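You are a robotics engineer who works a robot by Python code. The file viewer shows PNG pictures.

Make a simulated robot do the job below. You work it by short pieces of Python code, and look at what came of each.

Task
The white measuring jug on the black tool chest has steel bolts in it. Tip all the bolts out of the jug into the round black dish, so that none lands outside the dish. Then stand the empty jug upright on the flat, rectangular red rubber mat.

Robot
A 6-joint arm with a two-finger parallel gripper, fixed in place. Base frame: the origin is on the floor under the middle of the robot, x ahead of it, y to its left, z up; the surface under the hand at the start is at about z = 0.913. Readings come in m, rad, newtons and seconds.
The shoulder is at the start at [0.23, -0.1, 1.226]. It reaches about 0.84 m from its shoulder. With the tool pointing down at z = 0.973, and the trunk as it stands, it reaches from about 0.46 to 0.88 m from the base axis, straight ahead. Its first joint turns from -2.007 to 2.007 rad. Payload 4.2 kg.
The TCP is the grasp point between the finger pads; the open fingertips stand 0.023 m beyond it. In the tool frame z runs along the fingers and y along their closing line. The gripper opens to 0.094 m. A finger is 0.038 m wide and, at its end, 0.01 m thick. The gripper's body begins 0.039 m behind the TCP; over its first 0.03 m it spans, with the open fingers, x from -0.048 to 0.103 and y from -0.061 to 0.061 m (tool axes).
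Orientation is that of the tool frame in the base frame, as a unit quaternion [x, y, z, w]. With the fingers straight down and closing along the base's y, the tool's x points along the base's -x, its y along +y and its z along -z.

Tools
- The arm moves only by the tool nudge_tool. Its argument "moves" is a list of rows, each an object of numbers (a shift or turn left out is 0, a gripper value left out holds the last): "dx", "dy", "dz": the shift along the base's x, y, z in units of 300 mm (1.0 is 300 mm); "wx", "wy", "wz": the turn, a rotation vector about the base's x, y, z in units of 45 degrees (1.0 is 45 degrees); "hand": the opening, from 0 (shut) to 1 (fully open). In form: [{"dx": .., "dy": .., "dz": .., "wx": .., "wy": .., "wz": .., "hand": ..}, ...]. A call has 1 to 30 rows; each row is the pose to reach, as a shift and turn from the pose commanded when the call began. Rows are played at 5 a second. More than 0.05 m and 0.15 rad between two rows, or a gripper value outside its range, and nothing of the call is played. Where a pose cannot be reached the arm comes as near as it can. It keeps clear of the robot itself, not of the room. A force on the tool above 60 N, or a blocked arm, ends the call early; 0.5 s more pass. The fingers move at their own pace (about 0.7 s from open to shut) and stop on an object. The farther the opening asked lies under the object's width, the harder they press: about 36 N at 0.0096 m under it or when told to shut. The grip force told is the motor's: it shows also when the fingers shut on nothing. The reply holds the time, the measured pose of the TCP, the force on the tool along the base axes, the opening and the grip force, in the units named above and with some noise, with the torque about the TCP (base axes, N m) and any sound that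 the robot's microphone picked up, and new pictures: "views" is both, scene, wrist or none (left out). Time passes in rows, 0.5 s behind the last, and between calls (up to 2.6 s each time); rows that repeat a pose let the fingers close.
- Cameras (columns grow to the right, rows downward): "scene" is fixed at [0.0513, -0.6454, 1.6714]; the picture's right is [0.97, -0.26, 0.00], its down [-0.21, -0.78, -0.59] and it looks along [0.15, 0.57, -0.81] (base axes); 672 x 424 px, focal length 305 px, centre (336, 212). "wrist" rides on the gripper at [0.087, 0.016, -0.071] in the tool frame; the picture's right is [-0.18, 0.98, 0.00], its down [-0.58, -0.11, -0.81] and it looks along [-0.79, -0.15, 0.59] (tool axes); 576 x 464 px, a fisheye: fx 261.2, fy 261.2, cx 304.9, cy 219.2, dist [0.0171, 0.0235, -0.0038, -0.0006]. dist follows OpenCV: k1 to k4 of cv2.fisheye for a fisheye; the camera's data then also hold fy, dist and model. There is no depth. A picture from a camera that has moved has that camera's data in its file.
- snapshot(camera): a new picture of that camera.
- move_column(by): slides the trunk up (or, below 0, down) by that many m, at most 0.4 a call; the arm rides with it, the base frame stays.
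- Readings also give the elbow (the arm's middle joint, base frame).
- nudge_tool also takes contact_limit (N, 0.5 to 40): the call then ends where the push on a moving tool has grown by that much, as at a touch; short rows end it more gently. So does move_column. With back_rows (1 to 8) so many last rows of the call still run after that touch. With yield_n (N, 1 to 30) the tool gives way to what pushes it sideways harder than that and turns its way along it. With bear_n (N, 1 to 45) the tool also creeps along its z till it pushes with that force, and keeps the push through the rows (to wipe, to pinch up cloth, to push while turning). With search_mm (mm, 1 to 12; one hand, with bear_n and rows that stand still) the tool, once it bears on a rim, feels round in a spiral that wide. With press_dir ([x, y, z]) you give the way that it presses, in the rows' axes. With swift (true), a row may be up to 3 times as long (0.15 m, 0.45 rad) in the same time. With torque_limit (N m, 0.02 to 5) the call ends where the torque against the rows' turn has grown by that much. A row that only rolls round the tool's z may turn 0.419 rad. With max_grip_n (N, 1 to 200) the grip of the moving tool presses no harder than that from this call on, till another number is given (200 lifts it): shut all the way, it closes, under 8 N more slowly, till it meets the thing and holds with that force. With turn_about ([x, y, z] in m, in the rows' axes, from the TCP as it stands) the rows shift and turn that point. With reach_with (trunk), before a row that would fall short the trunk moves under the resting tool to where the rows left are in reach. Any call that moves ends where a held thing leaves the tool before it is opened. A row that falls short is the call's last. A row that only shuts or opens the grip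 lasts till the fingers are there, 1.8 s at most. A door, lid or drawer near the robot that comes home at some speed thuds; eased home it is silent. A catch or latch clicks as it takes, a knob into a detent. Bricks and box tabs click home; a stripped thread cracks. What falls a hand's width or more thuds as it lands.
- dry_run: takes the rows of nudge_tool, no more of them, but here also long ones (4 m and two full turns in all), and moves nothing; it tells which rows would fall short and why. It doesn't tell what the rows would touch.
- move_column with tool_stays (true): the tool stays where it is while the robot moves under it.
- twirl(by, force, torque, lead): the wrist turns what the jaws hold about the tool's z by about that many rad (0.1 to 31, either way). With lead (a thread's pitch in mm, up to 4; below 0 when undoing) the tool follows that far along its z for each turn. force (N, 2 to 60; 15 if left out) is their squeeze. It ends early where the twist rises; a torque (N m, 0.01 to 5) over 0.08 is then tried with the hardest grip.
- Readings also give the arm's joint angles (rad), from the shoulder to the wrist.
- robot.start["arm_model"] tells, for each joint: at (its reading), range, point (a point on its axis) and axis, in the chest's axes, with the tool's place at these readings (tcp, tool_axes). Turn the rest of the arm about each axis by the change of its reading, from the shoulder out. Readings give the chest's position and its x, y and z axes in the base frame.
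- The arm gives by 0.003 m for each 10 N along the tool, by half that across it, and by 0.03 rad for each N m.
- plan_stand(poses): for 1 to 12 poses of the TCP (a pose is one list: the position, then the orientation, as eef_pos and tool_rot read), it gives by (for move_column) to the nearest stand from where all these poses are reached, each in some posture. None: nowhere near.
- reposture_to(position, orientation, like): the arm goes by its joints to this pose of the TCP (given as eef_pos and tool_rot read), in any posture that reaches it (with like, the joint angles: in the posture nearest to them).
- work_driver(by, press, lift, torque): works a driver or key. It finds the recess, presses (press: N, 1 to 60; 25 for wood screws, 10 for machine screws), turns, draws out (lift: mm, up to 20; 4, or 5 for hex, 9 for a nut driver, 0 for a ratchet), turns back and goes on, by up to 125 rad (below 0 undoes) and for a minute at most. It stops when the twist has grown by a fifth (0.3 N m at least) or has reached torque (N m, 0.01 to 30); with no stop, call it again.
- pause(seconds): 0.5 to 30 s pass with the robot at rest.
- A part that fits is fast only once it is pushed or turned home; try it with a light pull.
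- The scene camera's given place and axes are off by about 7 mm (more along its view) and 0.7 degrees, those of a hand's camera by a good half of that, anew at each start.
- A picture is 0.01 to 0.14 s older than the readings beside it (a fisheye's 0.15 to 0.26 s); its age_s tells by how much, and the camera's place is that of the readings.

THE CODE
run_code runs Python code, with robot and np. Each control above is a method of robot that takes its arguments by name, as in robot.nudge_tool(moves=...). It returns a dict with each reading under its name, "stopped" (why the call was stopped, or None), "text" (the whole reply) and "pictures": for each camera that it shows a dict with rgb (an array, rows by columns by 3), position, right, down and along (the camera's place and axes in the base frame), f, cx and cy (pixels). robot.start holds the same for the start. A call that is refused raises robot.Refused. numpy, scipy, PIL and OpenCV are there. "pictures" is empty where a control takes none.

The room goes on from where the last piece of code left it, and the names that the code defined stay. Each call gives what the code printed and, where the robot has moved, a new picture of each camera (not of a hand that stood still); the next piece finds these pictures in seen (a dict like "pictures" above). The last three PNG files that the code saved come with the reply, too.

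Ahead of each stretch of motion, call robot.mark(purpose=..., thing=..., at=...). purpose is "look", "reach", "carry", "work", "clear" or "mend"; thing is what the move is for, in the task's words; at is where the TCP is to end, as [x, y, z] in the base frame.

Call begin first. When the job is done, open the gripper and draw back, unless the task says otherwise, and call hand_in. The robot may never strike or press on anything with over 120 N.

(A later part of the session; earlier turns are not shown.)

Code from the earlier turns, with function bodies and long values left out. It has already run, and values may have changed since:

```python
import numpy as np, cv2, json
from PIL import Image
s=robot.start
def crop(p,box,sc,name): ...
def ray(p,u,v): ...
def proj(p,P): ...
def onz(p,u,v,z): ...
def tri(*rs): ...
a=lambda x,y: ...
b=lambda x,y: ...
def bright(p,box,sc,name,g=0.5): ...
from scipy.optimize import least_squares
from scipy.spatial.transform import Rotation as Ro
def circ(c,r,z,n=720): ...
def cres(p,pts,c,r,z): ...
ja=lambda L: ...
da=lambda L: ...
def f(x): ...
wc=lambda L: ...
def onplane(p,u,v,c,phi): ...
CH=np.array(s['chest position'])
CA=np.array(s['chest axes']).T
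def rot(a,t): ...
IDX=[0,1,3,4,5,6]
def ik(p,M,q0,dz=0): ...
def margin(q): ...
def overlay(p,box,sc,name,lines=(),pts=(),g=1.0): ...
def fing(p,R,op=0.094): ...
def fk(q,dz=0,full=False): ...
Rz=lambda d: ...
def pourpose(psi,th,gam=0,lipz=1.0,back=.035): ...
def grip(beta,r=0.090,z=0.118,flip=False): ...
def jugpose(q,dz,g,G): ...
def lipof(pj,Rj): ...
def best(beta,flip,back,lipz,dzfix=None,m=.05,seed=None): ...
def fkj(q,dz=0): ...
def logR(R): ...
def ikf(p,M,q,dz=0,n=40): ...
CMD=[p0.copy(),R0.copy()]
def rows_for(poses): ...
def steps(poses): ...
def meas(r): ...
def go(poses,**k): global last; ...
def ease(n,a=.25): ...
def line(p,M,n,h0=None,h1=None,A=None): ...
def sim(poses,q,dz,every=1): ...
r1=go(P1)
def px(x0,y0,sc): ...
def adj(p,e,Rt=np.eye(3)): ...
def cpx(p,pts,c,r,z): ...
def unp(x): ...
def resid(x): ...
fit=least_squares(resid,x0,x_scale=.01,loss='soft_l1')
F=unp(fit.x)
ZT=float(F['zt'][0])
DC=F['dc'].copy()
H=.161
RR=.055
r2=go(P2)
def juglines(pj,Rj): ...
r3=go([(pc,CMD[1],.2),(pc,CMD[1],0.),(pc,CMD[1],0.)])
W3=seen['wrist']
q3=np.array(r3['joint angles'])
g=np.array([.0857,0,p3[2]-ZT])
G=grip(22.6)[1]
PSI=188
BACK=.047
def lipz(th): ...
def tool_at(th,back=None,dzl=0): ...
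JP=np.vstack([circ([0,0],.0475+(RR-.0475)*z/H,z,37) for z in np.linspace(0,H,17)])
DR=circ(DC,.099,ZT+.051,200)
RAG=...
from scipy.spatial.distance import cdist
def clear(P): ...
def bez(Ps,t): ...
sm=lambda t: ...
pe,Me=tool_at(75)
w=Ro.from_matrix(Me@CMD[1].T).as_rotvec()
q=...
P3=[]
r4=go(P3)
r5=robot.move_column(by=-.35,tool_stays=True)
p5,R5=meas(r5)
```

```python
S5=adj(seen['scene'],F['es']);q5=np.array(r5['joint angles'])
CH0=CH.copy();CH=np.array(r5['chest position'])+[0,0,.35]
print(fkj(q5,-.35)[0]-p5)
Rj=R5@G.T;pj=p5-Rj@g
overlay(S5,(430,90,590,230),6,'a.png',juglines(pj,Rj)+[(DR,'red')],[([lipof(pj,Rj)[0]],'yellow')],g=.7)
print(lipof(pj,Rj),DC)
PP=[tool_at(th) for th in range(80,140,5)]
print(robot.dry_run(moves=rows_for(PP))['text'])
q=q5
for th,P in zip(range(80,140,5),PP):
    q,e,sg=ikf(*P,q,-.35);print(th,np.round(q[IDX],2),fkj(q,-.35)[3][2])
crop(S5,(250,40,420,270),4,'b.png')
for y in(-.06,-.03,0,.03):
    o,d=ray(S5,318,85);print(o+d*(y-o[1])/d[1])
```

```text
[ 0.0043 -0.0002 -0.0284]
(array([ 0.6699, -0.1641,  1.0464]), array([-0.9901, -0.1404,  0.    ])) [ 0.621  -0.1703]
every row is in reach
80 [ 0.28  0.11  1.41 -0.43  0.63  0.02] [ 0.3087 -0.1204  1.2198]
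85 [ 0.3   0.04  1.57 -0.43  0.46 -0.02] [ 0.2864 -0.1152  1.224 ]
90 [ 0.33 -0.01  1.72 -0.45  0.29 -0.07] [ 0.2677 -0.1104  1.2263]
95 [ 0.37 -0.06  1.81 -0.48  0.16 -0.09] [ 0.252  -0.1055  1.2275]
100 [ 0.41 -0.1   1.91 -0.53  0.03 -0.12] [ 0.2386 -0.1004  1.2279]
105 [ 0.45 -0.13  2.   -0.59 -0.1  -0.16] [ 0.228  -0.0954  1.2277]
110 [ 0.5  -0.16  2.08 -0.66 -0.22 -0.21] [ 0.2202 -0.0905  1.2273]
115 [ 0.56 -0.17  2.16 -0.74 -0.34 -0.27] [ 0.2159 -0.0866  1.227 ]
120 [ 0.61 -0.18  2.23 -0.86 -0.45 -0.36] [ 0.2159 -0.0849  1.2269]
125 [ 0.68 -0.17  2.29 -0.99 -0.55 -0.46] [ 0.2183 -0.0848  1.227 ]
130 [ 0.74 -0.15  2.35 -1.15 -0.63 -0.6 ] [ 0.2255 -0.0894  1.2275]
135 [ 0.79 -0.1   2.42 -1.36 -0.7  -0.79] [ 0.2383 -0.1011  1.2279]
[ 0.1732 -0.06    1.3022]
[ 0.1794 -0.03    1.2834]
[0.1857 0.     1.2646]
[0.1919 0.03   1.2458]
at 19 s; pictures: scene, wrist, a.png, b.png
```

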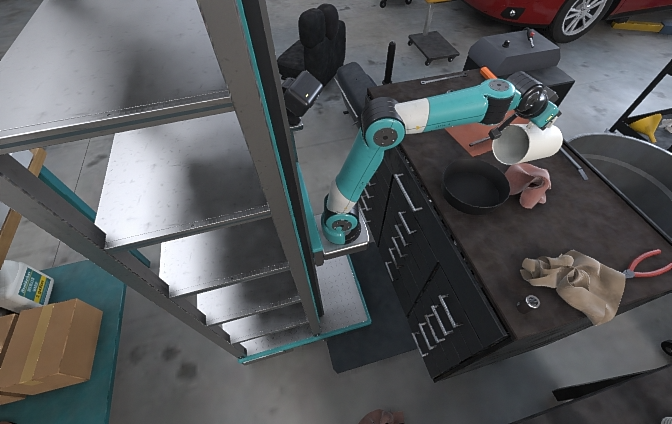

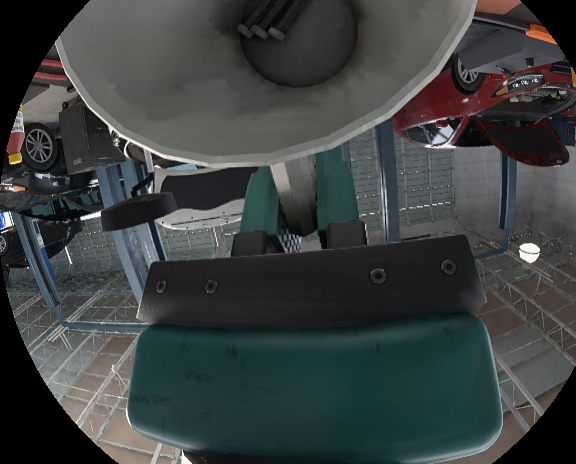

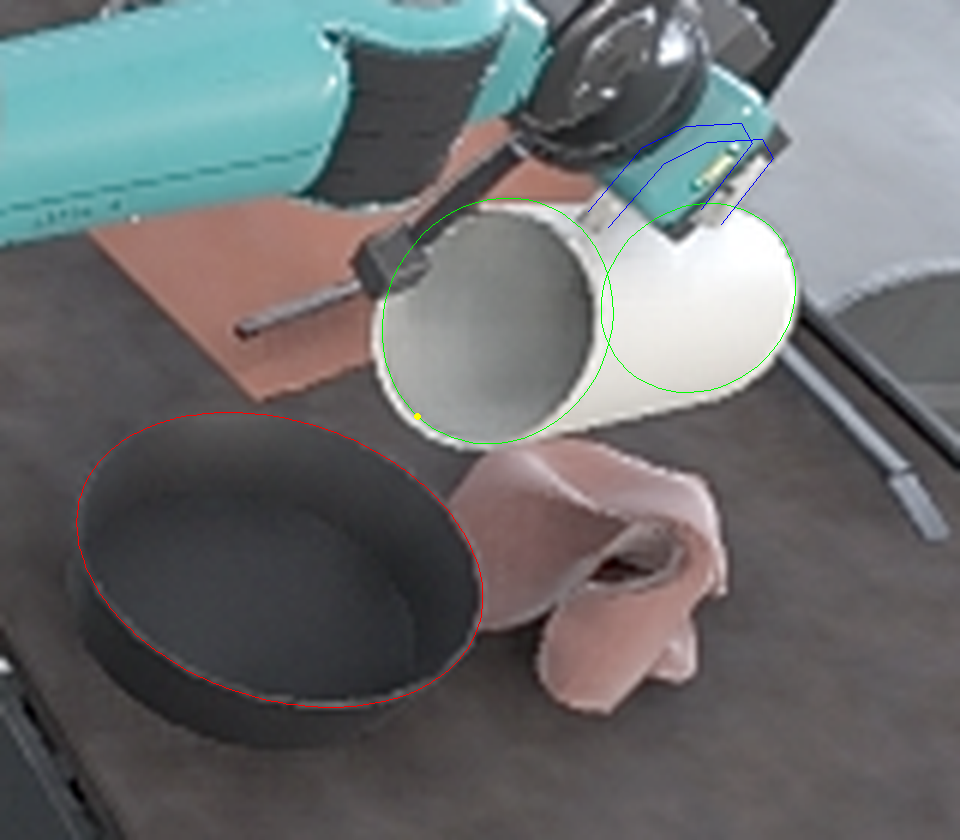

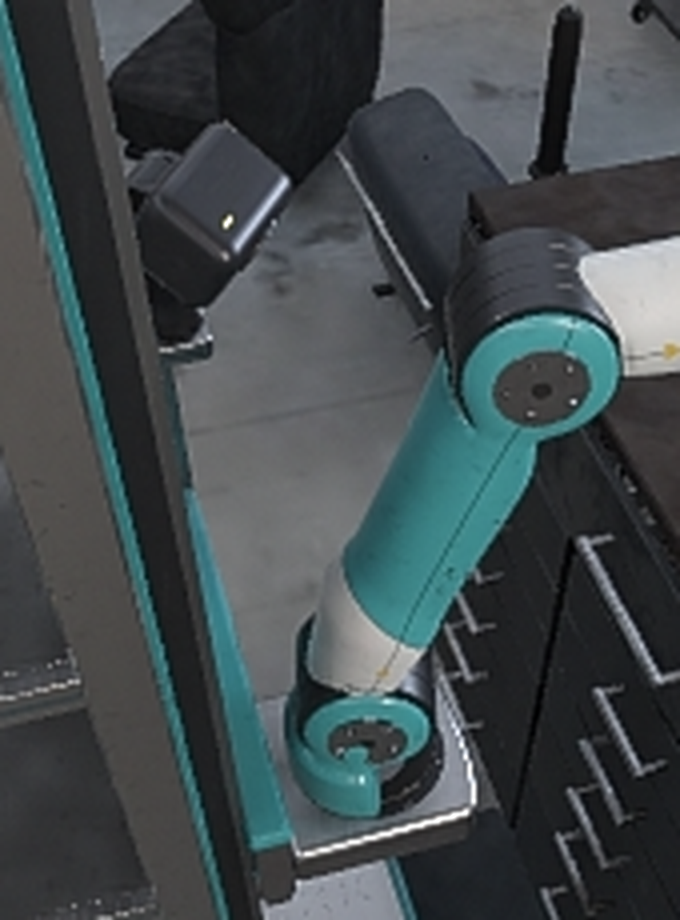

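```python
TOFF=np.zeros(3);ROFF=np.eye(3);CA0=CA.copy()
smp=[s,r1,r2,r3,r4,r5];raw=[]
for r in smp:
    CH=np.array(r['chest position']);o=fkj(np.array(r['joint angles']));raw.append(o);print(o[0]-r['eef_pos'],logR(o[1]@meas(r)[1].T),o[3][2]-r['elbow'])
def f(x):
    D=Ro.from_rotvec(x[:3]).as_matrix()
    return np.concatenate([np.r_[D@o[0]+x[3:6]-r['eef_pos'],.3*logR(D@o[1]@meas(r)[1].T)] for o,r in zip(raw,smp)])
ff=least_squares(f,np.zeros(6));print(ff.x,np.abs(ff.fun).max())
DG=Ro.from_rotvec(ff.x[:3]).as_matrix();CA=DG@CA0
def setchest(r):
    global CH
    CH=DG@np.array(r['chest position'])+ff.x[3:6]
setchest(r5)
for z in(1.2,1.22,1.24,1.26):print(onz(S5,322,85,z),onz(S5,308.5,104.5,z))
for PSI in(188,193,198):
  q=q5
  for th in(80,90,100,110,115,120,125,130,135,140):
    P=tool_at(th);q,e,sg=ikf(*P,q,0);print(PSI,th,np.round(q[IDX],2),round(e,4),round(sg,3),fkj(q,0)[3][2])
PSI=188
```

```text
[ 0.0213 -0.0011 -0.0127] [-0.0014  0.0164  0.0002] [ 0.0006 -0.0019  0.001 ]
[ 0.0192 -0.0007 -0.0173] [-0.0023  0.0173 -0.0002] [ 0.0006 -0.0023 -0.0015]
[ 0.0179 -0.0008 -0.0165] [-0.0016  0.0161 -0.0008] [-0.0013 -0.0011 -0.0008]
[ 0.018  -0.0002 -0.0171] [-0.0008  0.0176 -0.0016] [-0.0012 -0.0014 -0.0005]
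[ 0.0201  0.0002 -0.0196] [-0.0008  0.0202 -0.0009] [ 0.0003 -0.0019 -0.001 ]
[ 0.0272  0.002  -0.0193] [0.0004 0.0192 0.001 ] [ 0.0067  0.0002 -0.0018]
[ 0.0005 -0.0181 -0.0007 -0.      0.0012  0.0047] 0.006001184084888034
[0.2175 0.0999 1.2   ] [0.1627 0.0242 1.2   ]
[0.2105 0.0681 1.22  ] [ 0.158  -0.0044  1.22  ]
[0.2034 0.0364 1.24  ] [ 0.1532 -0.0329  1.24  ]
[0.1964 0.0046 1.26  ] [ 0.1485 -0.0615  1.26  ]
188 80 [ 0.28  0.1   1.53 -0.41  0.54 -0.02] 0.0 -0.079 [ 0.2822 -0.1191  1.2307]
188 90 [ 0.34 -0.    1.81 -0.44  0.2  -0.11] 0.0 -0.09 [ 0.2486 -0.1113  1.2354]
188 100 [ 0.41 -0.07  1.99 -0.53 -0.07 -0.18] 0.0001 -0.082 [ 0.2256 -0.1042  1.2366]
188 110 [ 0.5  -0.1   2.16 -0.68 -0.32 -0.29] 0.0 -0.069 [ 0.2146 -0.0994  1.2366]
188 115 [ 0.55 -0.1   2.23 -0.78 -0.44 -0.38] 0.0 -0.062 [ 0.2146 -0.0994  1.2366]
188 120 [ 0.6  -0.09  2.3  -0.92 -0.56 -0.5 ] 0.0001 -0.055 [ 0.2196 -0.1029  1.2367]
188 125 [ 0.66 -0.06  2.36 -1.08 -0.65 -0.64] 0.0001 -0.049 [ 0.2271 -0.1092  1.2365]
188 130 [ 0.71 -0.    2.42 -1.28 -0.72 -0.84] 0.0 -0.043 [ 0.2409 -0.1221  1.2354]
188 135 [ 0.75  0.08  2.48 -1.47 -0.76 -1.11] 0.0216 -0.038 [ 0.262  -0.1433  1.2315]
188 140 [ 0.81  0.18  2.55 -1.47 -0.71 -1.4 ] 0.1068 -0.038 [ 0.2817 -0.1703  1.224 ]
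193 80 [ 0.31  0.11  1.51 -0.53  0.54 -0.03] 0.0 -0.077 [ 0.2859 -0.1224  1.2298]
193 90 [ 0.38  0.02  1.8  -0.56  0.21 -0.14] 0.0 -0.091 [ 0.2539 -0.115   1.2348]
193 100 [ 0.46 -0.04  1.97 -0.67 -0.04 -0.22] 0.0001 -0.087 [ 0.2335 -0.1089  1.2363]
193 110 [ 0.56 -0.07  2.13 -0.83 -0.28 -0.36] 0.0 -0.076 [ 0.2256 -0.1064  1.2366]
193 115 [ 0.61 -0.06  2.21 -0.94 -0.39 -0.45] 0.0 -0.07 [ 0.2271 -0.1083  1.2365]
193 120 [ 0.67 -0.04  2.28 -1.08 -0.49 -0.58] 0.0 -0.063 [ 0.2333 -0.1142  1.2361]
193 125 [ 0.72 -0.    2.33 -1.23 -0.57 -0.72] 0.0 -0.058 [ 0.2411 -0.1227  1.2353]
193 130 [ 0.76  0.05  2.39 -1.41 -0.63 -0.9 ] 0.0001 -0.052 [ 0.2537 -0.1366  1.2332]
193 135 [ 0.8   0.13  2.44 -1.47 -0.65 -1.12] 0.0475 -0.048 [ 0.2705 -0.1567  1.2284]
193 140 [ 0.86  0.2   2.51 -1.47 -0.6  -1.35] 0.1174 -0.048 [ 0.2841 -0.1806  1.2212]
198 80 [ 0.34  0.13  1.49 -0.64  0.55 -0.03] 0.0001 -0.075 [ 0.2906 -0.1261  1.2287]
198 90 [ 0.41  0.04  1.78 -0.68  0.23 -0.16] 0.0 -0.092 [ 0.2602 -0.1194  1.2339]
198 100 [ 0.51 -0.01  1.95 -0.79 -0.02 -0.26] 0.0001 -0.093 [ 0.2424 -0.1149  1.2357]
198 110 [ 0.61 -0.03  2.1  -0.96 -0.24 -0.41] 0.0 -0.084 [ 0.2371 -0.1152  1.2359]
198 115 [ 0.66 -0.01  2.17 -1.07 -0.34 -0.51] 0.0 -0.078 [ 0.2395 -0.119   1.2356]
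198 120 [ 0.72  0.02  2.24 -1.21 -0.42 -0.63] 0.0 -0.072 [ 0.2461 -0.1269  1.2347]
198 125 [ 0.76  0.05  2.29 -1.35 -0.49 -0.76] 0.0 -0.067 [ 0.2536 -0.1365  1.2332]
198 130 [ 0.79  0.1   2.35 -1.47 -0.53 -0.92] 0.012 -0.062 [ 0.2647 -0.1505  1.2302]
198 135 [ 0.84  0.17  2.41 -1.47 -0.54 -1.11] 0.0688 -0.058 [ 0.2777 -0.1697  1.2248]
198 140 [ 0.9   0.24  2.47 -1.47 -0.49 -1.29] 0.128 -0.058 [ 0.2873 -0.1915  1.2178]
at 19 s; pictures: none, as the robot has not moved
```

```python
def lipz(th): return np.interp(th,[0,75,90,105,118,135,145],[1.005,1.005,.992,.977,.974,.993,1.01])+max(0,H*np.cos(np.radians(th)))
ths=np.r_[76,78,81,84,87,89.5,92,np.linspace(94,123,19),124.2,125]
P4=[tool_at(t) for t in ths];print(len(P4),steps(P4),np.min([clear(P) for P in P4],axis=0))
d=robot.dry_run(moves=rows_for(P4))['text'];print(d)
assert d.startswith('every')
robot.mark(purpose="work",thing="steel bolts into the round black dish",at=P4[-1][0].tolist())
r6=go(P4)
S6=robot.snapshot(camera='scene')['pictures']['scene'];bright(S6,(410,100,560,230),7,'a.png',.55)
```

```text
28 (np.float64(0.01098778658116862), np.float64(0.05235987755983001)) [ 0.054  0.022  0.029  0.026 76.   ]
every row is in reach
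time_s: 25.4
eef_pos: [0.6231, -0.17, 1.1188]
tool_rot: [-0.045, 0.626, 0.053, 0.777]
force: [0.2, 0.5, -1.4]
ft_torque: [0.01, 0.07, -0.02]
opening: 0.0112
finger_force: 36.4
joint angles: [0.632, -0.03, 0.0, 2.356, -1.065, -0.675, -0.66]
elbow: [0.2494, -0.1173, 1.2269]
joints allow a turn about the tool's z of: [3.665, -2.269]
trunk travel left (down, up): [-0.471, 0.519]
chest position: [0.2156, 0.0001, 0.8847]
chest axes: [[0.9999, 0.0, 0.0173], [0.0, 1.0, 0.0001], [-0.0173, -0.0001, 0.9999]]
err [ 0.0028  0.0004 -0.0014] [-0.0038  0.0017 -0.0005]
at 25 s; pictures: scene, wrist, a.png
```

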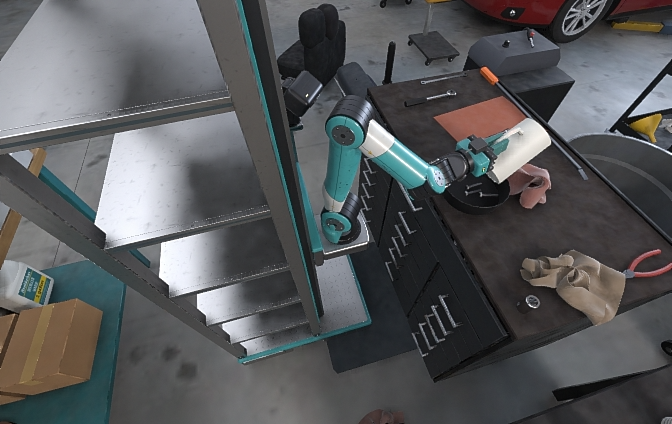

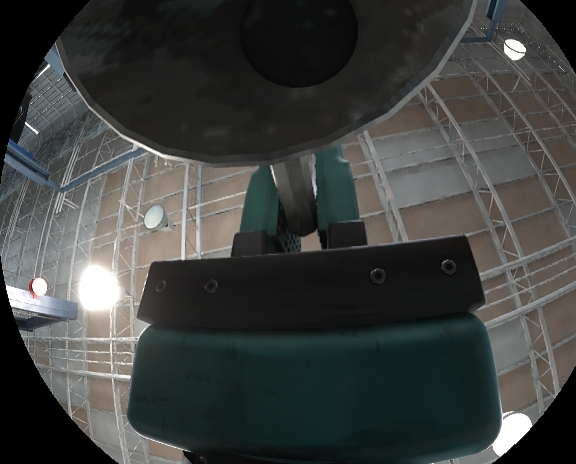

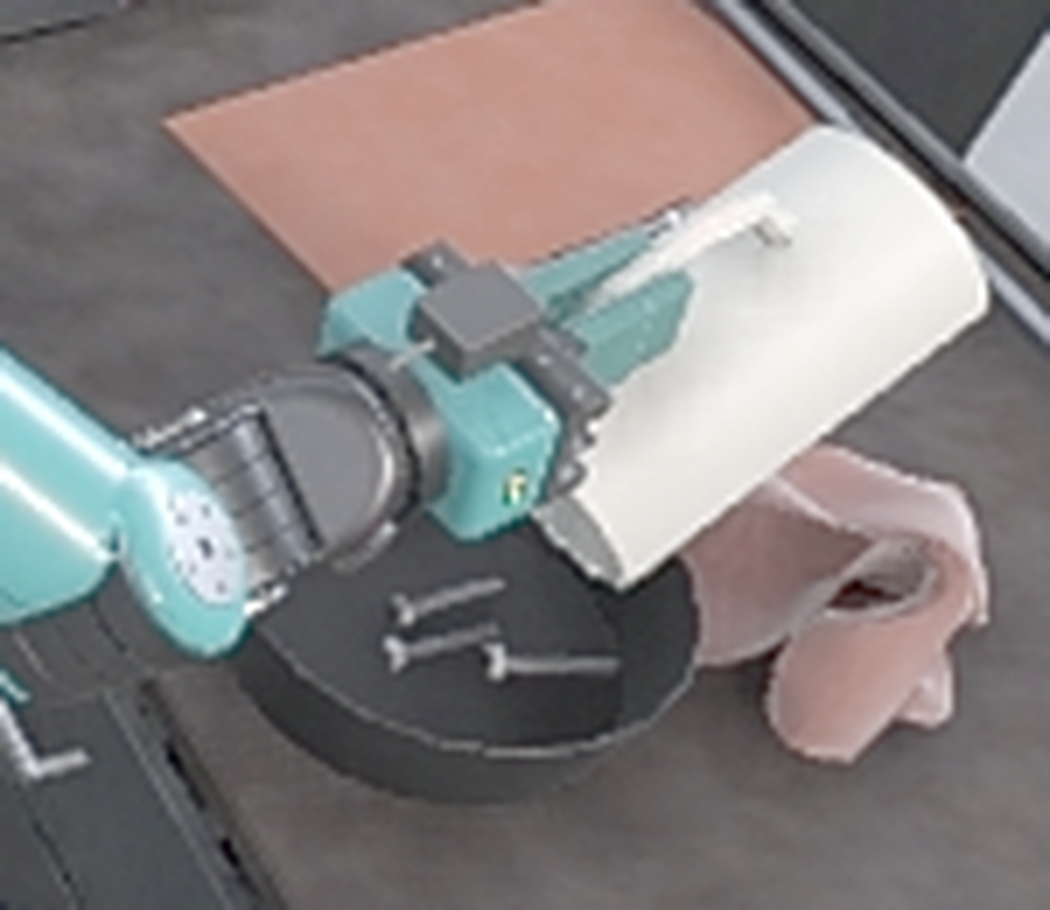

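```python
q6=np.array(r6['joint angles']);p6,R6=meas(r6);print(fkj(q6,0)[0]-p6)
ex=(F['m2']-F['m3'])/np.linalg.norm(F['m2']-F['m3']);ey=(F['m3']-F['m1'])/np.linalg.norm(F['m3']-F['m1'])
PC=np.r_[F['m1']+.09*ex+.142*ey,ZT+.003];print(PC)
for dz in(0,.1,.2,.35):
  for phi in(-60,-75,-90,-105,-120,-130):
    o=[]
    for lift in(0,.04):
        q,e,sg=ikf(PC+[0,0,lift]+Rz(phi)@g,Rz(phi)@G,[-.3,.3,0,1.2,0,1.0,np.radians(20-phi)*.9],dz);o+=[np.round(q[IDX],2),round(e,3),round(sg,3)]
    print(dz,phi,*o)
```

```text
[ 0.005   0.0012 -0.0003]
[0.7797 0.1211 0.9233]
0 -60 [-0.06  0.61  0.92 -0.5   1.5   1.61] 0.128 0.009 [-0.2   0.98  0.07  0.28  2.01  1.  ] 0.088 0.016
0 -75 [ 0.04  0.65  0.89 -1.    1.43  2.27] 0.113 -0.005 [ 0.02  0.63  0.84 -1.    1.45  2.3 ] 0.12 -0.001
0 -90 [ 0.05  0.62  1.   -1.    1.31  2.52] 0.086 0.005 [ 0.04  0.57  0.94 -1.    1.39  2.53] 0.105 -0.01
0 -105 [ 0.    0.63  0.93 -1.17  1.2   2.78] 0.062 0.006 [ 0.03  0.53  1.02 -1.    1.3   2.76] 0.076 0.004
0 -120 [-0.04  0.57  0.99 -1.06  1.19  3.  ] 0.041 -0.013 [-0.03  0.53  0.96 -1.07  1.26  2.83] 0.097 0.005
0 -130 [-0.12  0.43  1.23 -0.66  1.12  3.  ] 0.007 -0.037 [-0.08  0.54  0.9  -1.12  1.26  3.  ] 0.103 -0.001
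0.1 -60 [ 0.01  0.85  0.83 -1.    1.44  2.02] 0.099 -0.005 [ 0.01  0.79  0.81 -1.    1.46  2.04] 0.108 -0.002
0.1 -75 [ 0.03  0.82  0.95 -1.    1.29  2.26] 0.071 0.007 [ 0.03  0.75  0.94 -1.    1.33  2.26] 0.087 0.008
0.1 -90 [ 0.03  0.94  0.68 -1.46  1.22  3.  ] 0.021 -0.004 [ 0.04  0.87  0.71 -1.47  1.26  3.  ] 0.044 -0.002
0.1 -105 [-0.03  0.65  1.21 -0.81  1.04  2.63] 0.0 -0.039 [-0.01  0.71  0.95 -1.14  1.15  2.96] 0.0 -0.012
0.1 -120 [-0.1   0.5   1.44 -0.53  0.9   2.67] 0.0 -0.068 [-0.09  0.49  1.33 -0.64  1.01  2.78] 0.0 -0.051
0.1 -130 [-0.16  0.43  1.55 -0.39  0.84  2.76] 0.0 -0.08 [-0.15  0.41  1.45 -0.46  0.95  2.83] 0.0 -0.066
0.2 -60 [-0.01  1.06  0.79 -1.    1.29  2.03] 0.056 0.013 [-0.01  0.98  0.82 -1.    1.31  2.03] 0.066 0.013
0.2 -75 [-0.    1.    0.89 -1.01  1.17  2.26] 0.021 0.005 [ 0.01  0.92  0.92 -1.01  1.22  2.26] 0.04 0.005
0.2 -90 [-0.02  0.85  1.17 -0.77  0.99  2.28] 0.0 -0.043 [-0.01  0.85  1.04 -0.95  1.08  2.47] 0.0 -0.026
0.2 -105 [-0.06  0.7   1.44 -0.56  0.81  2.34] 0.0 -0.073 [-0.05  0.66  1.37 -0.63  0.9   2.42] 0.0 -0.063
0.2 -120 [-0.12  0.6   1.62 -0.4   0.65  2.5 ] 0.0 -0.091 [-0.11  0.55  1.57 -0.44  0.75  2.56] 0.0 -0.085
0.2 -130 [-0.17  0.54  1.71 -0.3   0.57  2.65] 0.0 -0.098 [-0.17  0.49  1.66 -0.33  0.68  2.69] 0.0 -0.094
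0.35 -60 [-0.02  1.44  0.45 -1.11  1.26  2.13] 0.024 -0.006 [-0.04  1.21  0.81 -0.79  1.19  1.8 ] 0.033 0.006
0.35 -75 [-0.04  1.19  0.98 -0.71  0.96  1.94] 0.0 -0.038 [-0.03  1.14  0.95 -0.79  1.02  2.03] 0.0 -0.031
0.35 -90 [-0.05  1.04  1.3  -0.54  0.72  2.  ] 0.0 -0.071 [-0.05  0.97  1.3  -0.57  0.78  2.05] 0.0 -0.068
0.35 -105 [-0.08  0.94  1.52 -0.43  0.51  2.16] 0.0 -0.09 [-0.08  0.86  1.53 -0.45  0.58  2.19] 0.0 -0.088
0.35 -120 [-0.13  0.86  1.69 -0.33  0.33  2.37] 0.0 -0.099 [-0.13  0.78  1.7  -0.34  0.41  2.4 ] 0.0 -0.099
0.35 -130 [-0.18  0.83  1.78 -0.26  0.24  2.55] 0.0 -0.103 [-0.18  0.74  1.78 -0.26  0.32  2.57] 0.0 -0.102
at 25 s; pictures: none, as the robot has not moved
```

```python
PH2=-115;UP=.15
def place(lift): return PC+[0,0,lift]+Rz(PH2)@g,Rz(PH2)@G
def carry2(A,n=28):
    pe,Me=place(.018);Rs=A[1]@G.T
    out=[]
    for t in ease(n,.2):
        th=125*(1-np.clip(t/.92,0,1))**1.15; yaw=8+(PH2-8)*sm(t/.97)*.5+(PH2-8)*.5*np.clip(t/.97,0,1)
        Rj=Rz(yaw)@rot([0,-1,0],np.radians(th))
        out.append((bez([A[0],A[0]+[.08,.02,-.03],pe+[-.01,-.03,.10],pe],t),Rj@G))
    return out
A=(CMD[0]+[0,0,UP],CMD[1]);P5=carry2(A,30)
L=[A]+P5;print(max(np.linalg.norm(logR(b_[1]@a_[1].T)) for a_,b_ in zip(L,L[1:])))
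q=q6
for i,P in enumerate(P5):
    qn,e,sg=ikf(*P,q,UP);Rj=P[1]@G.T
    print(i,np.round(P[0],3),np.round(qn[IDX],2),round(e,4),round(sg,3),round(np.abs(qn-q).max(),2),clear(P),np.round(P[0]-Rj@g,2));q=qn
```

```text
0.15411245868408202
0 [ 0.621 -0.17   1.27 ] [ 0.65 -0.05  2.37 -1.07 -0.65 -0.65] 0.0 -0.048 0.02 [  0.211   0.168   0.188   0.163 124.458] [ 0.77 -0.15  1.27]
1 [ 0.624 -0.17   1.269] [ 0.63 -0.07  2.36 -1.   -0.63 -0.59] 0.0 -0.049 0.08 [  0.208   0.166   0.187   0.164 122.832] [ 0.77 -0.15  1.26]
2 [ 0.628 -0.168  1.267] [ 0.58 -0.1   2.34 -0.87 -0.6  -0.49] 0.0 -0.05 0.13 [  0.205   0.164   0.185   0.165 120.13 ] [ 0.77 -0.15  1.25]
3 [ 0.633 -0.166  1.265] [ 0.51 -0.14  2.32 -0.69 -0.54 -0.37] 0.0 -0.051 0.18 [  0.2     0.161   0.182   0.167 116.359] [ 0.78 -0.16  1.24]
4 [ 0.64  -0.162  1.261] [ 0.4  -0.17  2.29 -0.47 -0.46 -0.24] 0.0001 -0.053 0.22 [  0.195   0.158   0.177   0.169 111.535] [ 0.78 -0.16  1.23]
5 [ 0.648 -0.157  1.257] [ 0.25 -0.19  2.24 -0.21 -0.34 -0.1 ] 0.0001 -0.057 0.26 [  0.19    0.153   0.165   0.173 105.676] [ 0.79 -0.16  1.21]
6 [ 0.657 -0.15   1.251] [ 0.09 -0.18  2.19  0.03 -0.19  0.01] 0.0001 -0.064 0.25 [ 0.186  0.148  0.149  0.177 99.332] [ 0.79 -0.17  1.19]
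7 [ 0.664 -0.142  1.245] [-0.04 -0.14  2.11  0.24 -0.03  0.1 ] 0.0001 -0.073 0.21 [ 0.182  0.139  0.131  0.182 93.041] [ 0.79 -0.17  1.17]
8 [ 0.672 -0.133  1.239] [-0.15 -0.08  2.03  0.42  0.13  0.16] 0.0001 -0.084 0.18 [ 0.179  0.129  0.117  0.188 86.804] [ 0.78 -0.17  1.15]
9 [ 0.679 -0.123  1.232] [-0.24 -0.01  1.92  0.57  0.29  0.21] 0.0 -0.093 0.16 [ 0.161  0.115  0.105  0.194 80.626] [ 0.78 -0.17  1.13]
10 [ 0.686 -0.113  1.225] [-0.3   0.07  1.81  0.69  0.46  0.24] 0.0 -0.091 0.16 [ 0.144  0.099  0.098  0.203 74.508] [ 0.77 -0.16  1.11]
11 [ 0.692 -0.102  1.218] [-0.34  0.16  1.68  0.8   0.61  0.26] 0.0 -0.081 0.16 [ 0.129  0.081  0.093  0.213 68.456] [ 0.76 -0.15  1.09]
12 [ 0.698 -0.091  1.21 ] [-0.36  0.25  1.55  0.91  0.77  0.26] 0.0 -0.066 0.15 [ 0.115  0.066  0.087  0.223 62.472] [ 0.75 -0.14  1.08]
13 [ 0.703 -0.079  1.201] [-0.37  0.35  1.4   1.03  0.92  0.25] 0.0 -0.049 0.15 [ 0.103  0.055  0.089  0.235 56.563] [ 0.74 -0.12  1.06]
14 [ 0.708 -0.067  1.192] [-0.38  0.46  1.22  1.19  1.06  0.19] 0.0 -0.029 0.17 [ 0.093  0.047  0.101  0.247 50.733] [ 0.73 -0.1   1.05]
15 [ 0.713 -0.055  1.183] [-0.38  0.63  0.91  1.47  1.18 -0.1 ] 0.0451 0.0 0.31 [ 0.083  0.046  0.115  0.258 44.989] [ 0.72 -0.08  1.04]
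16 [ 0.717 -0.044  1.174] [-0.37  0.55  1.11  1.22  1.3   0.36] 0.0188 0.002 0.47 [ 0.076  0.051  0.114  0.268 39.34 ] [ 0.72 -0.05  1.03]
17 [ 0.721 -0.032  1.164] [-0.34  0.53  1.15  0.95  1.38  0.71] 0.0194 0.002 0.35 [ 0.069  0.061  0.116  0.277 33.795] [ 0.72 -0.03  1.02]
18 [ 0.725 -0.021  1.154] [-0.31  0.59  1.06  0.95  1.48  0.79] 0.0085 -0.006 0.1 [ 0.064  0.072  0.124  0.283 28.366] [ 0.72 -0.    1.01]
19 [ 0.728 -0.01   1.143] [-0.31  0.7   0.89  1.19  1.57  0.65] 0.0 0.018 0.24 [ 0.06   0.086  0.136  0.288 23.07 ] [0.73 0.02 1.  ]
20 [0.731 0.    1.133] [-0.31  0.78  0.77  1.43  1.65  0.5 ] 0.0 0.029 0.24 [ 0.056  0.103  0.15   0.29  17.93 ] [0.73 0.04 0.99]
21 [0.734 0.01  1.121] [-0.3   0.85  0.68  1.47  1.73  0.39] 0.0333 0.035 0.11 [ 0.054  0.122  0.165  0.29  12.976] [0.74 0.07 0.98]
22 [0.736 0.019 1.11 ] [-0.3   0.9   0.62  1.47  1.8   0.29] 0.0706 0.039 0.11 [0.051 0.141 0.18  0.287 8.262] [0.75 0.08 0.98]
23 [0.739 0.026 1.098] [-0.28  0.94  0.59  1.47  1.87  0.17] 0.1062 0.041 0.12 [0.049 0.159 0.194 0.283 3.888] [0.76 0.1  0.97]
24 [0.74  0.033 1.088] [-0.27  0.96  0.6   1.47  1.95  0.06] 0.1366 0.044 0.11 [0.046 0.173 0.205 0.277 0.443] [0.77 0.11 0.97]
25 [0.742 0.037 1.078] [-0.27  0.98  0.6   1.47  1.96  0.02] 0.1525 0.044 0.04 [0.037 0.178 0.208 0.273 0.   ] [0.78 0.12 0.96]
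26 [0.742 0.04  1.071] [-0.28  1.    0.59  1.47  1.97  0.  ] 0.163 0.044 0.02 [0.03  0.181 0.21  0.27  0.   ] [0.78 0.12 0.95]
27 [0.743 0.042 1.066] [-0.28  1.01  0.59  1.47  1.98 -0.02] 0.167 0.045 0.02 [0.025 0.183 0.212 0.267 0.   ] [0.78 0.12 0.95]
28 [0.743 0.043 1.063] [-0.28  1.02  0.59  1.47  1.98 -0.03] 0.1693 0.045 0.01 [0.022 0.184 0.213 0.266 0.   ] [0.78 0.12 0.94]
29 [0.743 0.043 1.062] [-0.28  1.02  0.59  1.47  1.98 -0.04] 0.17 0.045 0.0 [0.021 0.184 0.213 0.265 0.   ] [0.78 0.12 0.94]
at 25 s; pictures: none, as the robot has not moved
```

```python
pe,Me=place(.018)
qa,_,_=ikf(*A,q6,UP);qe,e,sg=ikf(pe,Me,[-.1,.55,0,1.5,-.5,.85,2.6],UP);print(qe,e,sg)
def show(P5):
    L=[A]+P5;print(max(np.linalg.norm(logR(b_[1]@a_[1].T)) for a_,b_ in zip(L,L[1:])))
    q=qa
    for i,P in enumerate(P5):
        qn,e,sg=ikf(P[0],P[1],q,UP);Rj=P[1]@G.T
        if i%2:print(i,np.round(P[0],3),np.round(qn[IDX],2),round(e,4),round(sg,3),round(np.abs(qn-q).max(),2),clear(P),np.round(P[0]-Rj@g,2),round(Rj[2,1],2))
        q=qn
show([fkj(qa+(qe-qa)*t,UP)[:2] for t in ease(30,.2)])
w=Ro.from_matrix(Me@A[1].T).as_rotvec();print(w,np.linalg.norm(w))
show([(bez([A[0],A[0]+[.05,.04,-.04],pe+[-.01,-.02,.08],pe],t),Ro.from_rotvec(w*min(1,t/.98)).as_matrix()@A[1]) for t in ease(28,.2)])
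```

```text
[-0.0848  0.5587  0.      1.457  -0.5416  0.8648  2.5556] 1.3023652613496854e-06 -0.07075000019204054
0.13690900255005045
1 [ 0.624 -0.167  1.268] [ 0.65 -0.04  2.36 -1.09 -0.64 -0.63] 0.0001 -0.05 0.03 [  0.208   0.165   0.186   0.162 123.981] [ 0.77 -0.14  1.26] 0.03
3 [ 0.636 -0.158  1.26 ] [ 0.62 -0.01  2.32 -1.07 -0.57 -0.49] 0.0 -0.056 0.08 [  0.199   0.153   0.181   0.16  120.685] [ 0.78 -0.12  1.25] 0.14
5 [ 0.654 -0.141  1.245] [ 0.57  0.03  2.26 -1.03 -0.47 -0.27] 0.0 -0.066 0.12 [  0.185   0.136   0.178   0.158 114.404] [ 0.79 -0.09  1.22] 0.32
7 [ 0.674 -0.122  1.227] [ 0.51  0.08  2.18 -0.98 -0.34  0.  ] 0.0 -0.078 0.13 [  0.174   0.123   0.173   0.16  105.706] [ 0.8  -0.05  1.19] 0.53
9 [ 0.69  -0.103  1.208] [ 0.44  0.13  2.11 -0.94 -0.21  0.27] 0.0 -0.09 0.13 [ 0.168  0.119  0.173  0.169 95.945] [ 0.8  -0.02  1.16] 0.7
11 [ 0.704 -0.084  1.188] [ 0.38  0.18  2.03 -0.89 -0.09  0.54] 0.0 -0.101 0.13 [ 0.163  0.124  0.174  0.183 85.348] [0.8  0.01 1.13] 0.82
13 [ 0.716 -0.066  1.168] [ 0.32  0.23  1.95 -0.84  0.04  0.81] 0.0 -0.105 0.13 [ 0.136  0.134  0.177  0.198 74.137] [0.8  0.04 1.1 ] 0.88
15 [ 0.726 -0.048  1.149] [ 0.26  0.28  1.88 -0.8   0.17  1.08] 0.0 -0.101 0.13 [ 0.112  0.143  0.181  0.213 62.522] [0.8  0.06 1.07] 0.86
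17 [ 0.733 -0.031  1.13 ] [ 0.2   0.33  1.8  -0.75  0.29  1.35] 0.0 -0.097 0.13 [ 0.092  0.152  0.186  0.227 50.699] [0.8  0.08 1.05] 0.77
19 [ 0.739 -0.014  1.112] [ 0.13  0.38  1.72 -0.7   0.42  1.61] 0.0 -0.093 0.13 [ 0.073  0.16   0.192  0.239 38.859] [0.79 0.09 1.02] 0.62
21 [0.742 0.002 1.096] [ 0.07  0.43  1.65 -0.66  0.55  1.88] 0.0 -0.087 0.13 [ 0.057  0.168  0.199  0.249 27.19 ] [0.79 0.1  1.  ] 0.44
23 [0.744 0.019 1.081] [ 0.01  0.48  1.57 -0.61  0.67  2.15] 0.0 -0.081 0.13 [ 0.041  0.175  0.205  0.257 15.881] [0.79 0.11 0.97] 0.25
25 [0.744 0.032 1.07 ] [-0.04  0.53  1.51 -0.57  0.78  2.38] 0.0 -0.076 0.1 [0.03  0.181 0.21  0.262 6.881] [0.78 0.12 0.96] 0.1
27 [0.744 0.041 1.064] [-0.07  0.55  1.47 -0.55  0.84  2.51] 0.0 -0.072 0.06 [0.023 0.183 0.212 0.265 1.779] [0.78 0.12 0.94] 0.02
29 [0.743 0.043 1.062] [-0.08  0.56  1.46 -0.54  0.86  2.56] 0.0 -0.071 0.01 [0.021 0.184 0.213 0.265 0.581] [0.78 0.12 0.94] -0.0
[ 1.9717  1.459  -1.1221] 2.697292450098422
0.12271576206089303
1 [ 0.623 -0.168  1.268] [ 0.62 -0.07  2.37 -1.   -0.67 -0.57] 0.0 -0.046 0.07 [  0.209   0.166   0.187   0.163 123.868] [ 0.77 -0.15  1.26] 0.03
3 [ 0.63  -0.161  1.262] [ 0.48 -0.13  2.37 -0.69 -0.67 -0.27] 0.0 -0.042 0.19 [  0.201   0.157   0.183   0.162 120.009] [ 0.78 -0.15  1.25] 0.14
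5 [ 0.642 -0.147  1.25 ] [ 0.2  -0.18  2.34 -0.16 -0.58  0.21] 0.0 -0.044 0.28 [  0.188   0.141   0.179   0.163 112.312] [ 0.79 -0.15  1.22] 0.29
7 [ 0.656 -0.127  1.235] [-0.06 -0.15  2.27  0.23 -0.39  0.58] 0.0001 -0.056 0.17 [  0.178   0.127   0.159   0.171 102.336] [ 0.8  -0.13  1.19] 0.44
9 [ 0.67  -0.105  1.219] [-0.22 -0.08  2.18  0.42 -0.16  0.83] 0.0 -0.073 0.12 [ 0.171  0.123  0.135  0.187 91.401] [ 0.8  -0.11  1.15] 0.55
11 [ 0.684 -0.081  1.2  ] [-0.3  -0.    2.06  0.5   0.07  1.02] 0.0 -0.09 0.11 [ 0.146  0.119  0.116  0.208 79.83 ] [ 0.8  -0.09  1.11] 0.62
13 [ 0.697 -0.056  1.181] [-0.34  0.09  1.94  0.5   0.28  1.19] 0.0 -0.099 0.11 [ 0.114  0.109  0.106  0.231 67.828] [ 0.8  -0.06  1.08] 0.64
15 [ 0.709 -0.032  1.161] [-0.34  0.17  1.81  0.44  0.48  1.37] 0.0 -0.096 0.1 [ 0.085  0.104  0.112  0.252 55.531] [ 0.8  -0.03  1.04] 0.61
17 [ 0.72  -0.009  1.14 ] [-0.31  0.26  1.71  0.32  0.65  1.58] 0.0 -0.093 0.11 [ 0.062  0.113  0.127  0.268 43.031] [0.8  0.01 1.01] 0.53
19 [0.729 0.011 1.118] [-0.26  0.34  1.61  0.12  0.78  1.83] 0.0 -0.093 0.13 [ 0.045  0.131  0.149  0.278 30.394] [0.79 0.05 0.99] 0.41
21 [0.736 0.027 1.097] [-0.19  0.42  1.54 -0.14  0.86  2.13] 0.0 -0.088 0.15 [ 0.033  0.154  0.175  0.28  17.669] [0.79 0.08 0.97] 0.26
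23 [0.741 0.038 1.077] [-0.12  0.5   1.48 -0.41  0.88  2.41] 0.0 -0.075 0.13 [0.027 0.174 0.2   0.274 6.265] [0.78 0.11 0.95] 0.09
25 [0.743 0.042 1.066] [-0.08  0.55  1.45 -0.55  0.87  2.56] 0.0 -0.07 0.05 [0.025 0.183 0.212 0.267 0.   ] [0.78 0.12 0.95] -0.0
27 [0.743 0.043 1.062] [-0.08  0.56  1.46 -0.54  0.86  2.56] 0.0 -0.071 0.0 [0.021 0.184 0.213 0.265 0.   ] [0.78 0.12 0.94] -0.0
at 25 s; pictures: none, as the robot has not moved
```

```python
robot.mark(purpose="carry",thing="empty jug",at=place(0)[0].tolist())
r7=robot.move_column(by=UP);print(r7['text'])
p7,R7=meas(r7);CMD[0]=CMD[0]+(p7-p6);setchest(r7)
qa,_,_=ikf(*CMD,np.array(r7['joint angles']),0);qe,e,sg=ikf(pe,Me,qe,0)
P5=[fkj(qa+(qe-qa)*t,0)[:2] for t in ease(29,.2)];print(steps(P5),np.min([clear(P) for P in P5],axis=0))
d=robot.dry_run(moves=rows_for(P5))['text'];print(d)
if d.startswith('every') and not r7['stopped']:
    r8=go(P5)
```

```text
time_s: 27.8
eef_pos: [0.6227, -0.1694, 1.2683]
tool_rot: [-0.045, 0.626, 0.053, 0.777]
force: [-0.6, 0.4, -1.0]
ft_torque: [-0.03, 0.1, -0.02]
opening: 0.0112
finger_force: 36.3
joint angles: [0.623, -0.024, 0.0, 2.346, -1.051, -0.677, -0.649]
elbow: [0.2508, -0.115, 1.3729]
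trunk travel left (down, up): [-0.621, 0.369]
chest position: [0.2115, -0.0009, 1.0341]
chest axes: [[0.9998, 0.0, 0.0174], [0.0, 1.0, 0.0001], [-0.0174, -0.0001, 0.9998]]
(np.float64(0.017169894596339337), np.float64(0.14143387011319156)) [0.021 0.12  0.173 0.157 0.581]
every row is in reach
time_s: 34.0
eef_pos: [0.7459, 0.0442, 1.0608]
tool_rot: [0.826, 0.529, 0.166, -0.107]
force: [-0.3, 1.0, -2.0]
ft_torque: [-0.09, 0.01, 0.01]
opening: 0.0112
finger_force: 35.1
joint angles: [-0.082, 0.59, 0.0, 1.401, -0.559, 0.883, 2.571]
elbow: [0.455, -0.0834, 1.2956]
joints allow a turn about the tool's z of: [0.349, -5.585]
trunk travel left (down, up): [-0.621, 0.369]
chest position: [0.2116, -0.0009, 1.034]
chest axes: [[0.9999, 0.0, 0.0172], [0.0, 1.0, 0.0001], [-0.0172, -0.0001, 0.9999]]
err [ 0.0025  0.0007 -0.0012] [ 0.0031 -0.0002  0.005 ]
at 34 s; pictures: scene, wrist
```

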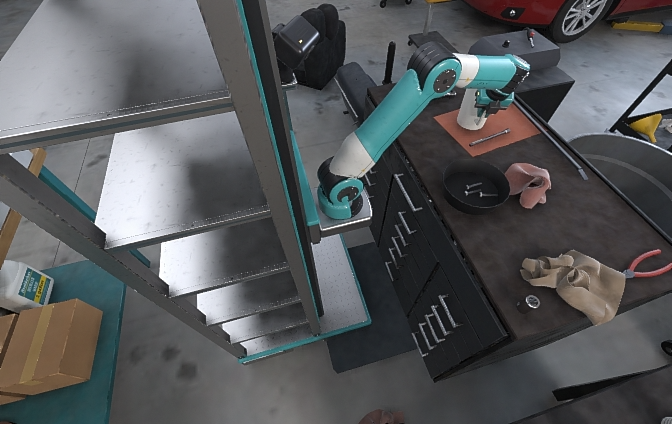

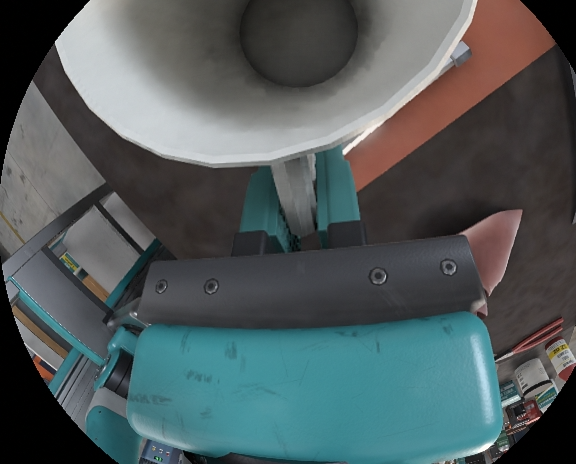

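```python
p8,R8=meas(r8);S8=adj(seen['scene'],F['es']);W8=seen['wrist']
Rj=R8@G.T;pj=p8-Rj@g;print(pj,Rj[:,2])
overlay(S8,(420,70,550,220),7,'a.png',[(circ(pj[:2],.0475,ZT+.003),'lime'),(circ(pj[:2],.0475,pj[2]),'blue'),(DR,'red')],g=.7)
A_=np.asarray(W3['rgb']).mean(2);B_=np.asarray(W8['rgb']).mean(2)
Image.fromarray(np.dstack([A_,B_,B_]).astype('uint8')[:260,40:500]).resize((1380,780),Image.LANCZOS).save('b.png')
def resid2(x):
    r=resid(x);r[12]*=.1;return r
print(unp(least_squares(resid2,fit.x,x_scale=.01,loss='soft_l1').x)['zt'])
```

```text
[0.7818 0.1224 0.9404] [-0.0002 -0.0031  1.    ]
[0.9224]
at 34 s; pictures: a.png, b.png
```

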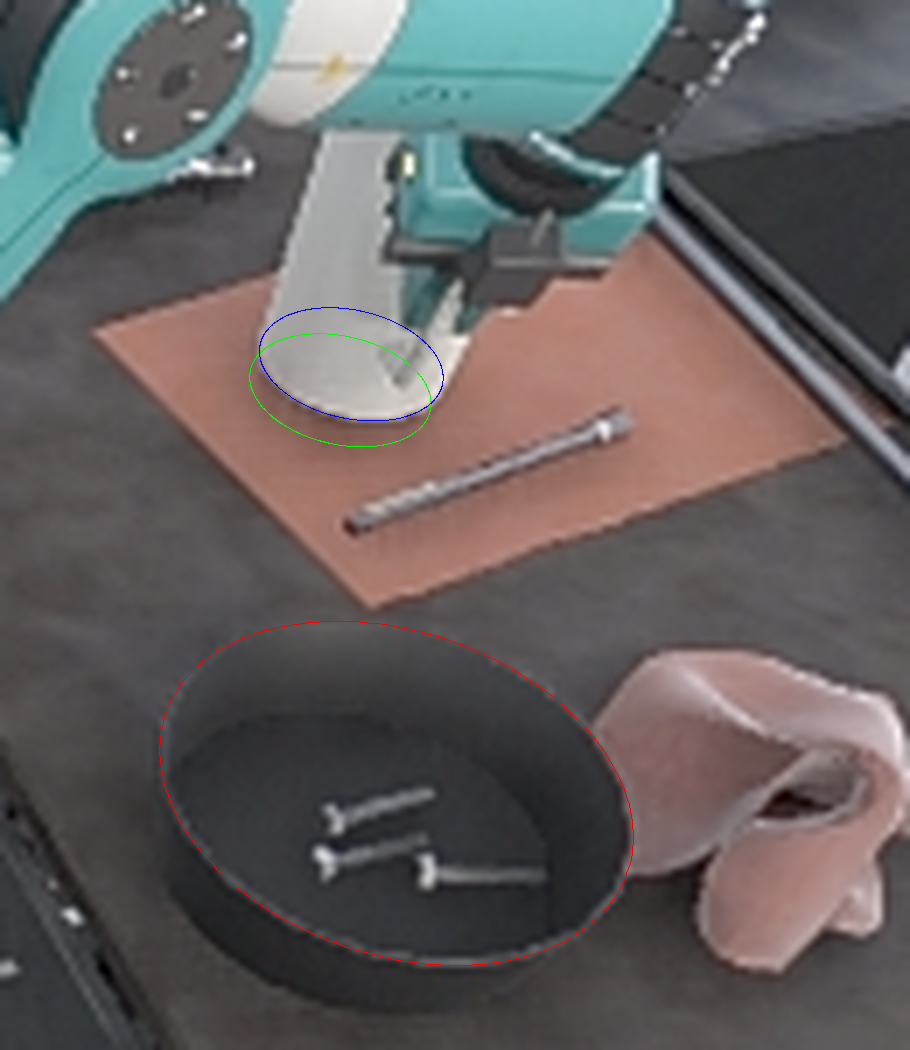

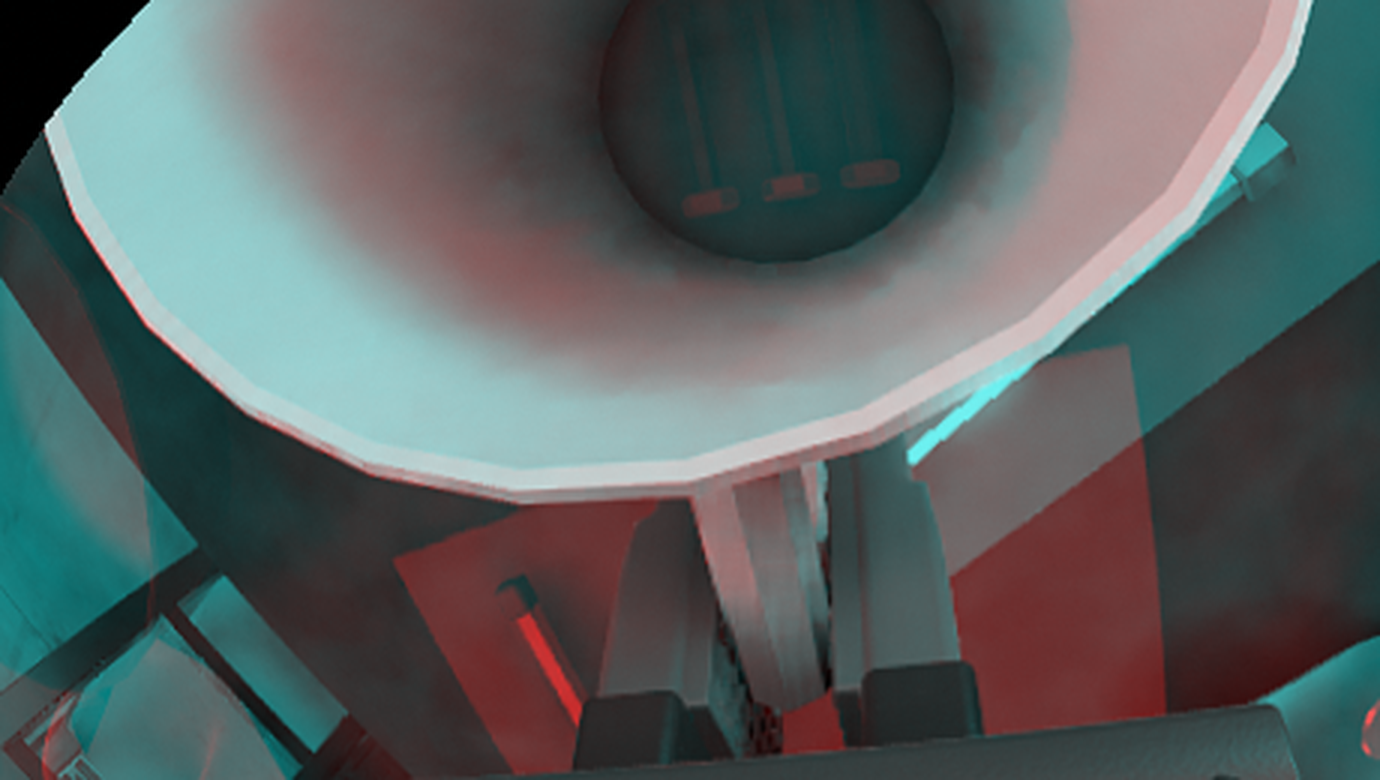

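```python
upw=np.array([-.0172,0,1]);wc_=.75*np.cross(Rj@upw,upw);print(wc_)
P6=[(CMD[0]+[0,0,-d_],Ro.from_rotvec(wc_*min(1,(i+1)/3)).as_matrix()@CMD[1]) for i,d_ in enumerate([.003,.006,.009,.011,.013,.0145,.016,.0175,.019,.0205,.022,.0235])]
r9=go(P6,contact_limit=3)
```

```text
[ 0.0094 -0.0181  0.0002]
time_s: 36.5
eef_pos: [0.7454, 0.0423, 1.044]
tool_rot: [0.824, 0.528, 0.178, -0.104]
force: [0.2, -0.9, 2.2]
ft_torque: [0.05, -0.01, -0.04]
opening: 0.0112
finger_force: 35.7
joint angles: [-0.082, 0.592, 0.0, 1.464, -0.522, 0.805, 2.519]
elbow: [0.455, -0.0834, 1.2956]
joints allow a turn about the tool's z of: [0.349, -5.411]
trunk travel left (down, up): [-0.621, 0.369]
chest position: [0.2115, -0.0009, 1.034]
chest axes: [[0.9999, 0.0, 0.0173], [0.0, 1.0, 0.0001], [-0.0173, -0.0001, 0.9999]]
stopped in row 10: the force on the tool changed by as much as was asked; the commanded pose now lies on the row's line, as far along as the tool got
err [ 0.002  -0.0012  0.0055] [ 0.0022 -0.0055  0.0018]
at 37 s; pictures: scene, wrist
```

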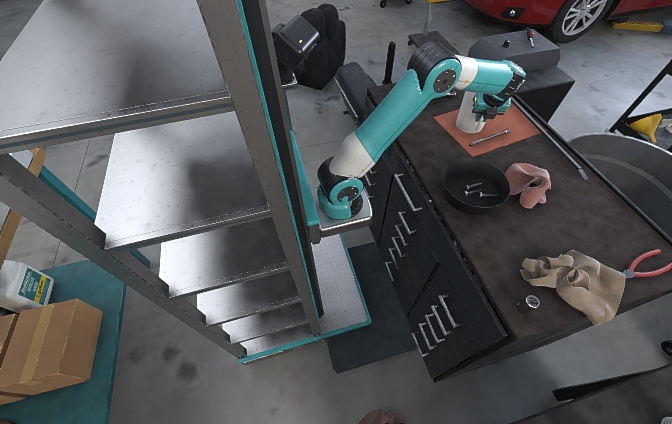

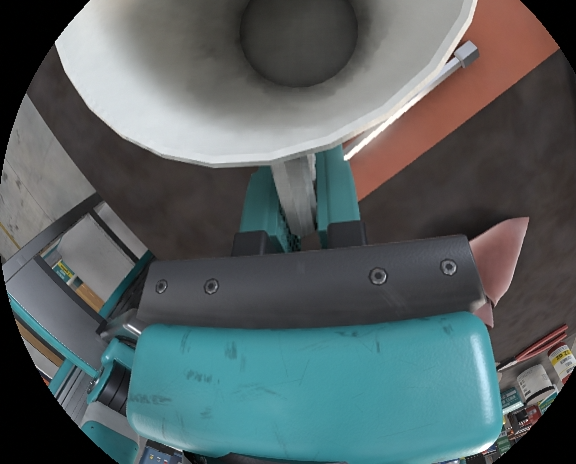

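```python
p9,R9=meas(r9);q9=np.array(r9['joint angles']);Rj=R9@G.T;pj=p9-Rj@g;PJ=pj.copy()
P7=[(p9,R9,.3),(p9,R9,.55)]
for t in ease(11,.3):
    rz=bez([[g[0],g[2]],[g[0]+.025,g[2]+.04],[.16,.262]],t);gg,GG=grip(22.6+22*t**1.3,*rz)
    P7.append((pj+Rj@gg,Rj@GG,.6+.4*t))
print(steps(P7));sim(P7,q9,0,2)
d=robot.dry_run(moves=rows_for(P7))['text'];print(d)
```

```text
(np.float64(0.025064396070112384), np.float64(0.05944956392115734))
0 [0.745 0.042 1.044] [-0.08  0.59  1.47 -0.52  0.8   2.51] e0.0000 m0.49 s-0.075
2 [0.745 0.041 1.046] [-0.08  0.58  1.47 -0.52  0.8   2.52] e0.0000 m0.49 s-0.075
4 [0.741 0.033 1.06 ] [-0.05  0.56  1.49 -0.58  0.79  2.53] e0.0000 m0.47 s-0.074
6 [0.733 0.018 1.09 ] [ 0.03  0.5   1.5  -0.71  0.76  2.57] e0.0000 m0.43 s-0.072
8 [ 0.724 -0.001  1.128] [ 0.12  0.46  1.5  -0.88  0.74  2.64] e0.0000 m0.36 s-0.068
10 [ 0.714 -0.02   1.168] [ 0.21  0.43  1.45 -1.07  0.71  2.74] e0.0000 m0.27 s-0.063
12 [ 0.711 -0.027  1.184] [ 0.24  0.42  1.43 -1.14  0.69  2.78] e0.0001 m0.22 s-0.061
every row is in reach
at 37 s; pictures: scene, wrist
```

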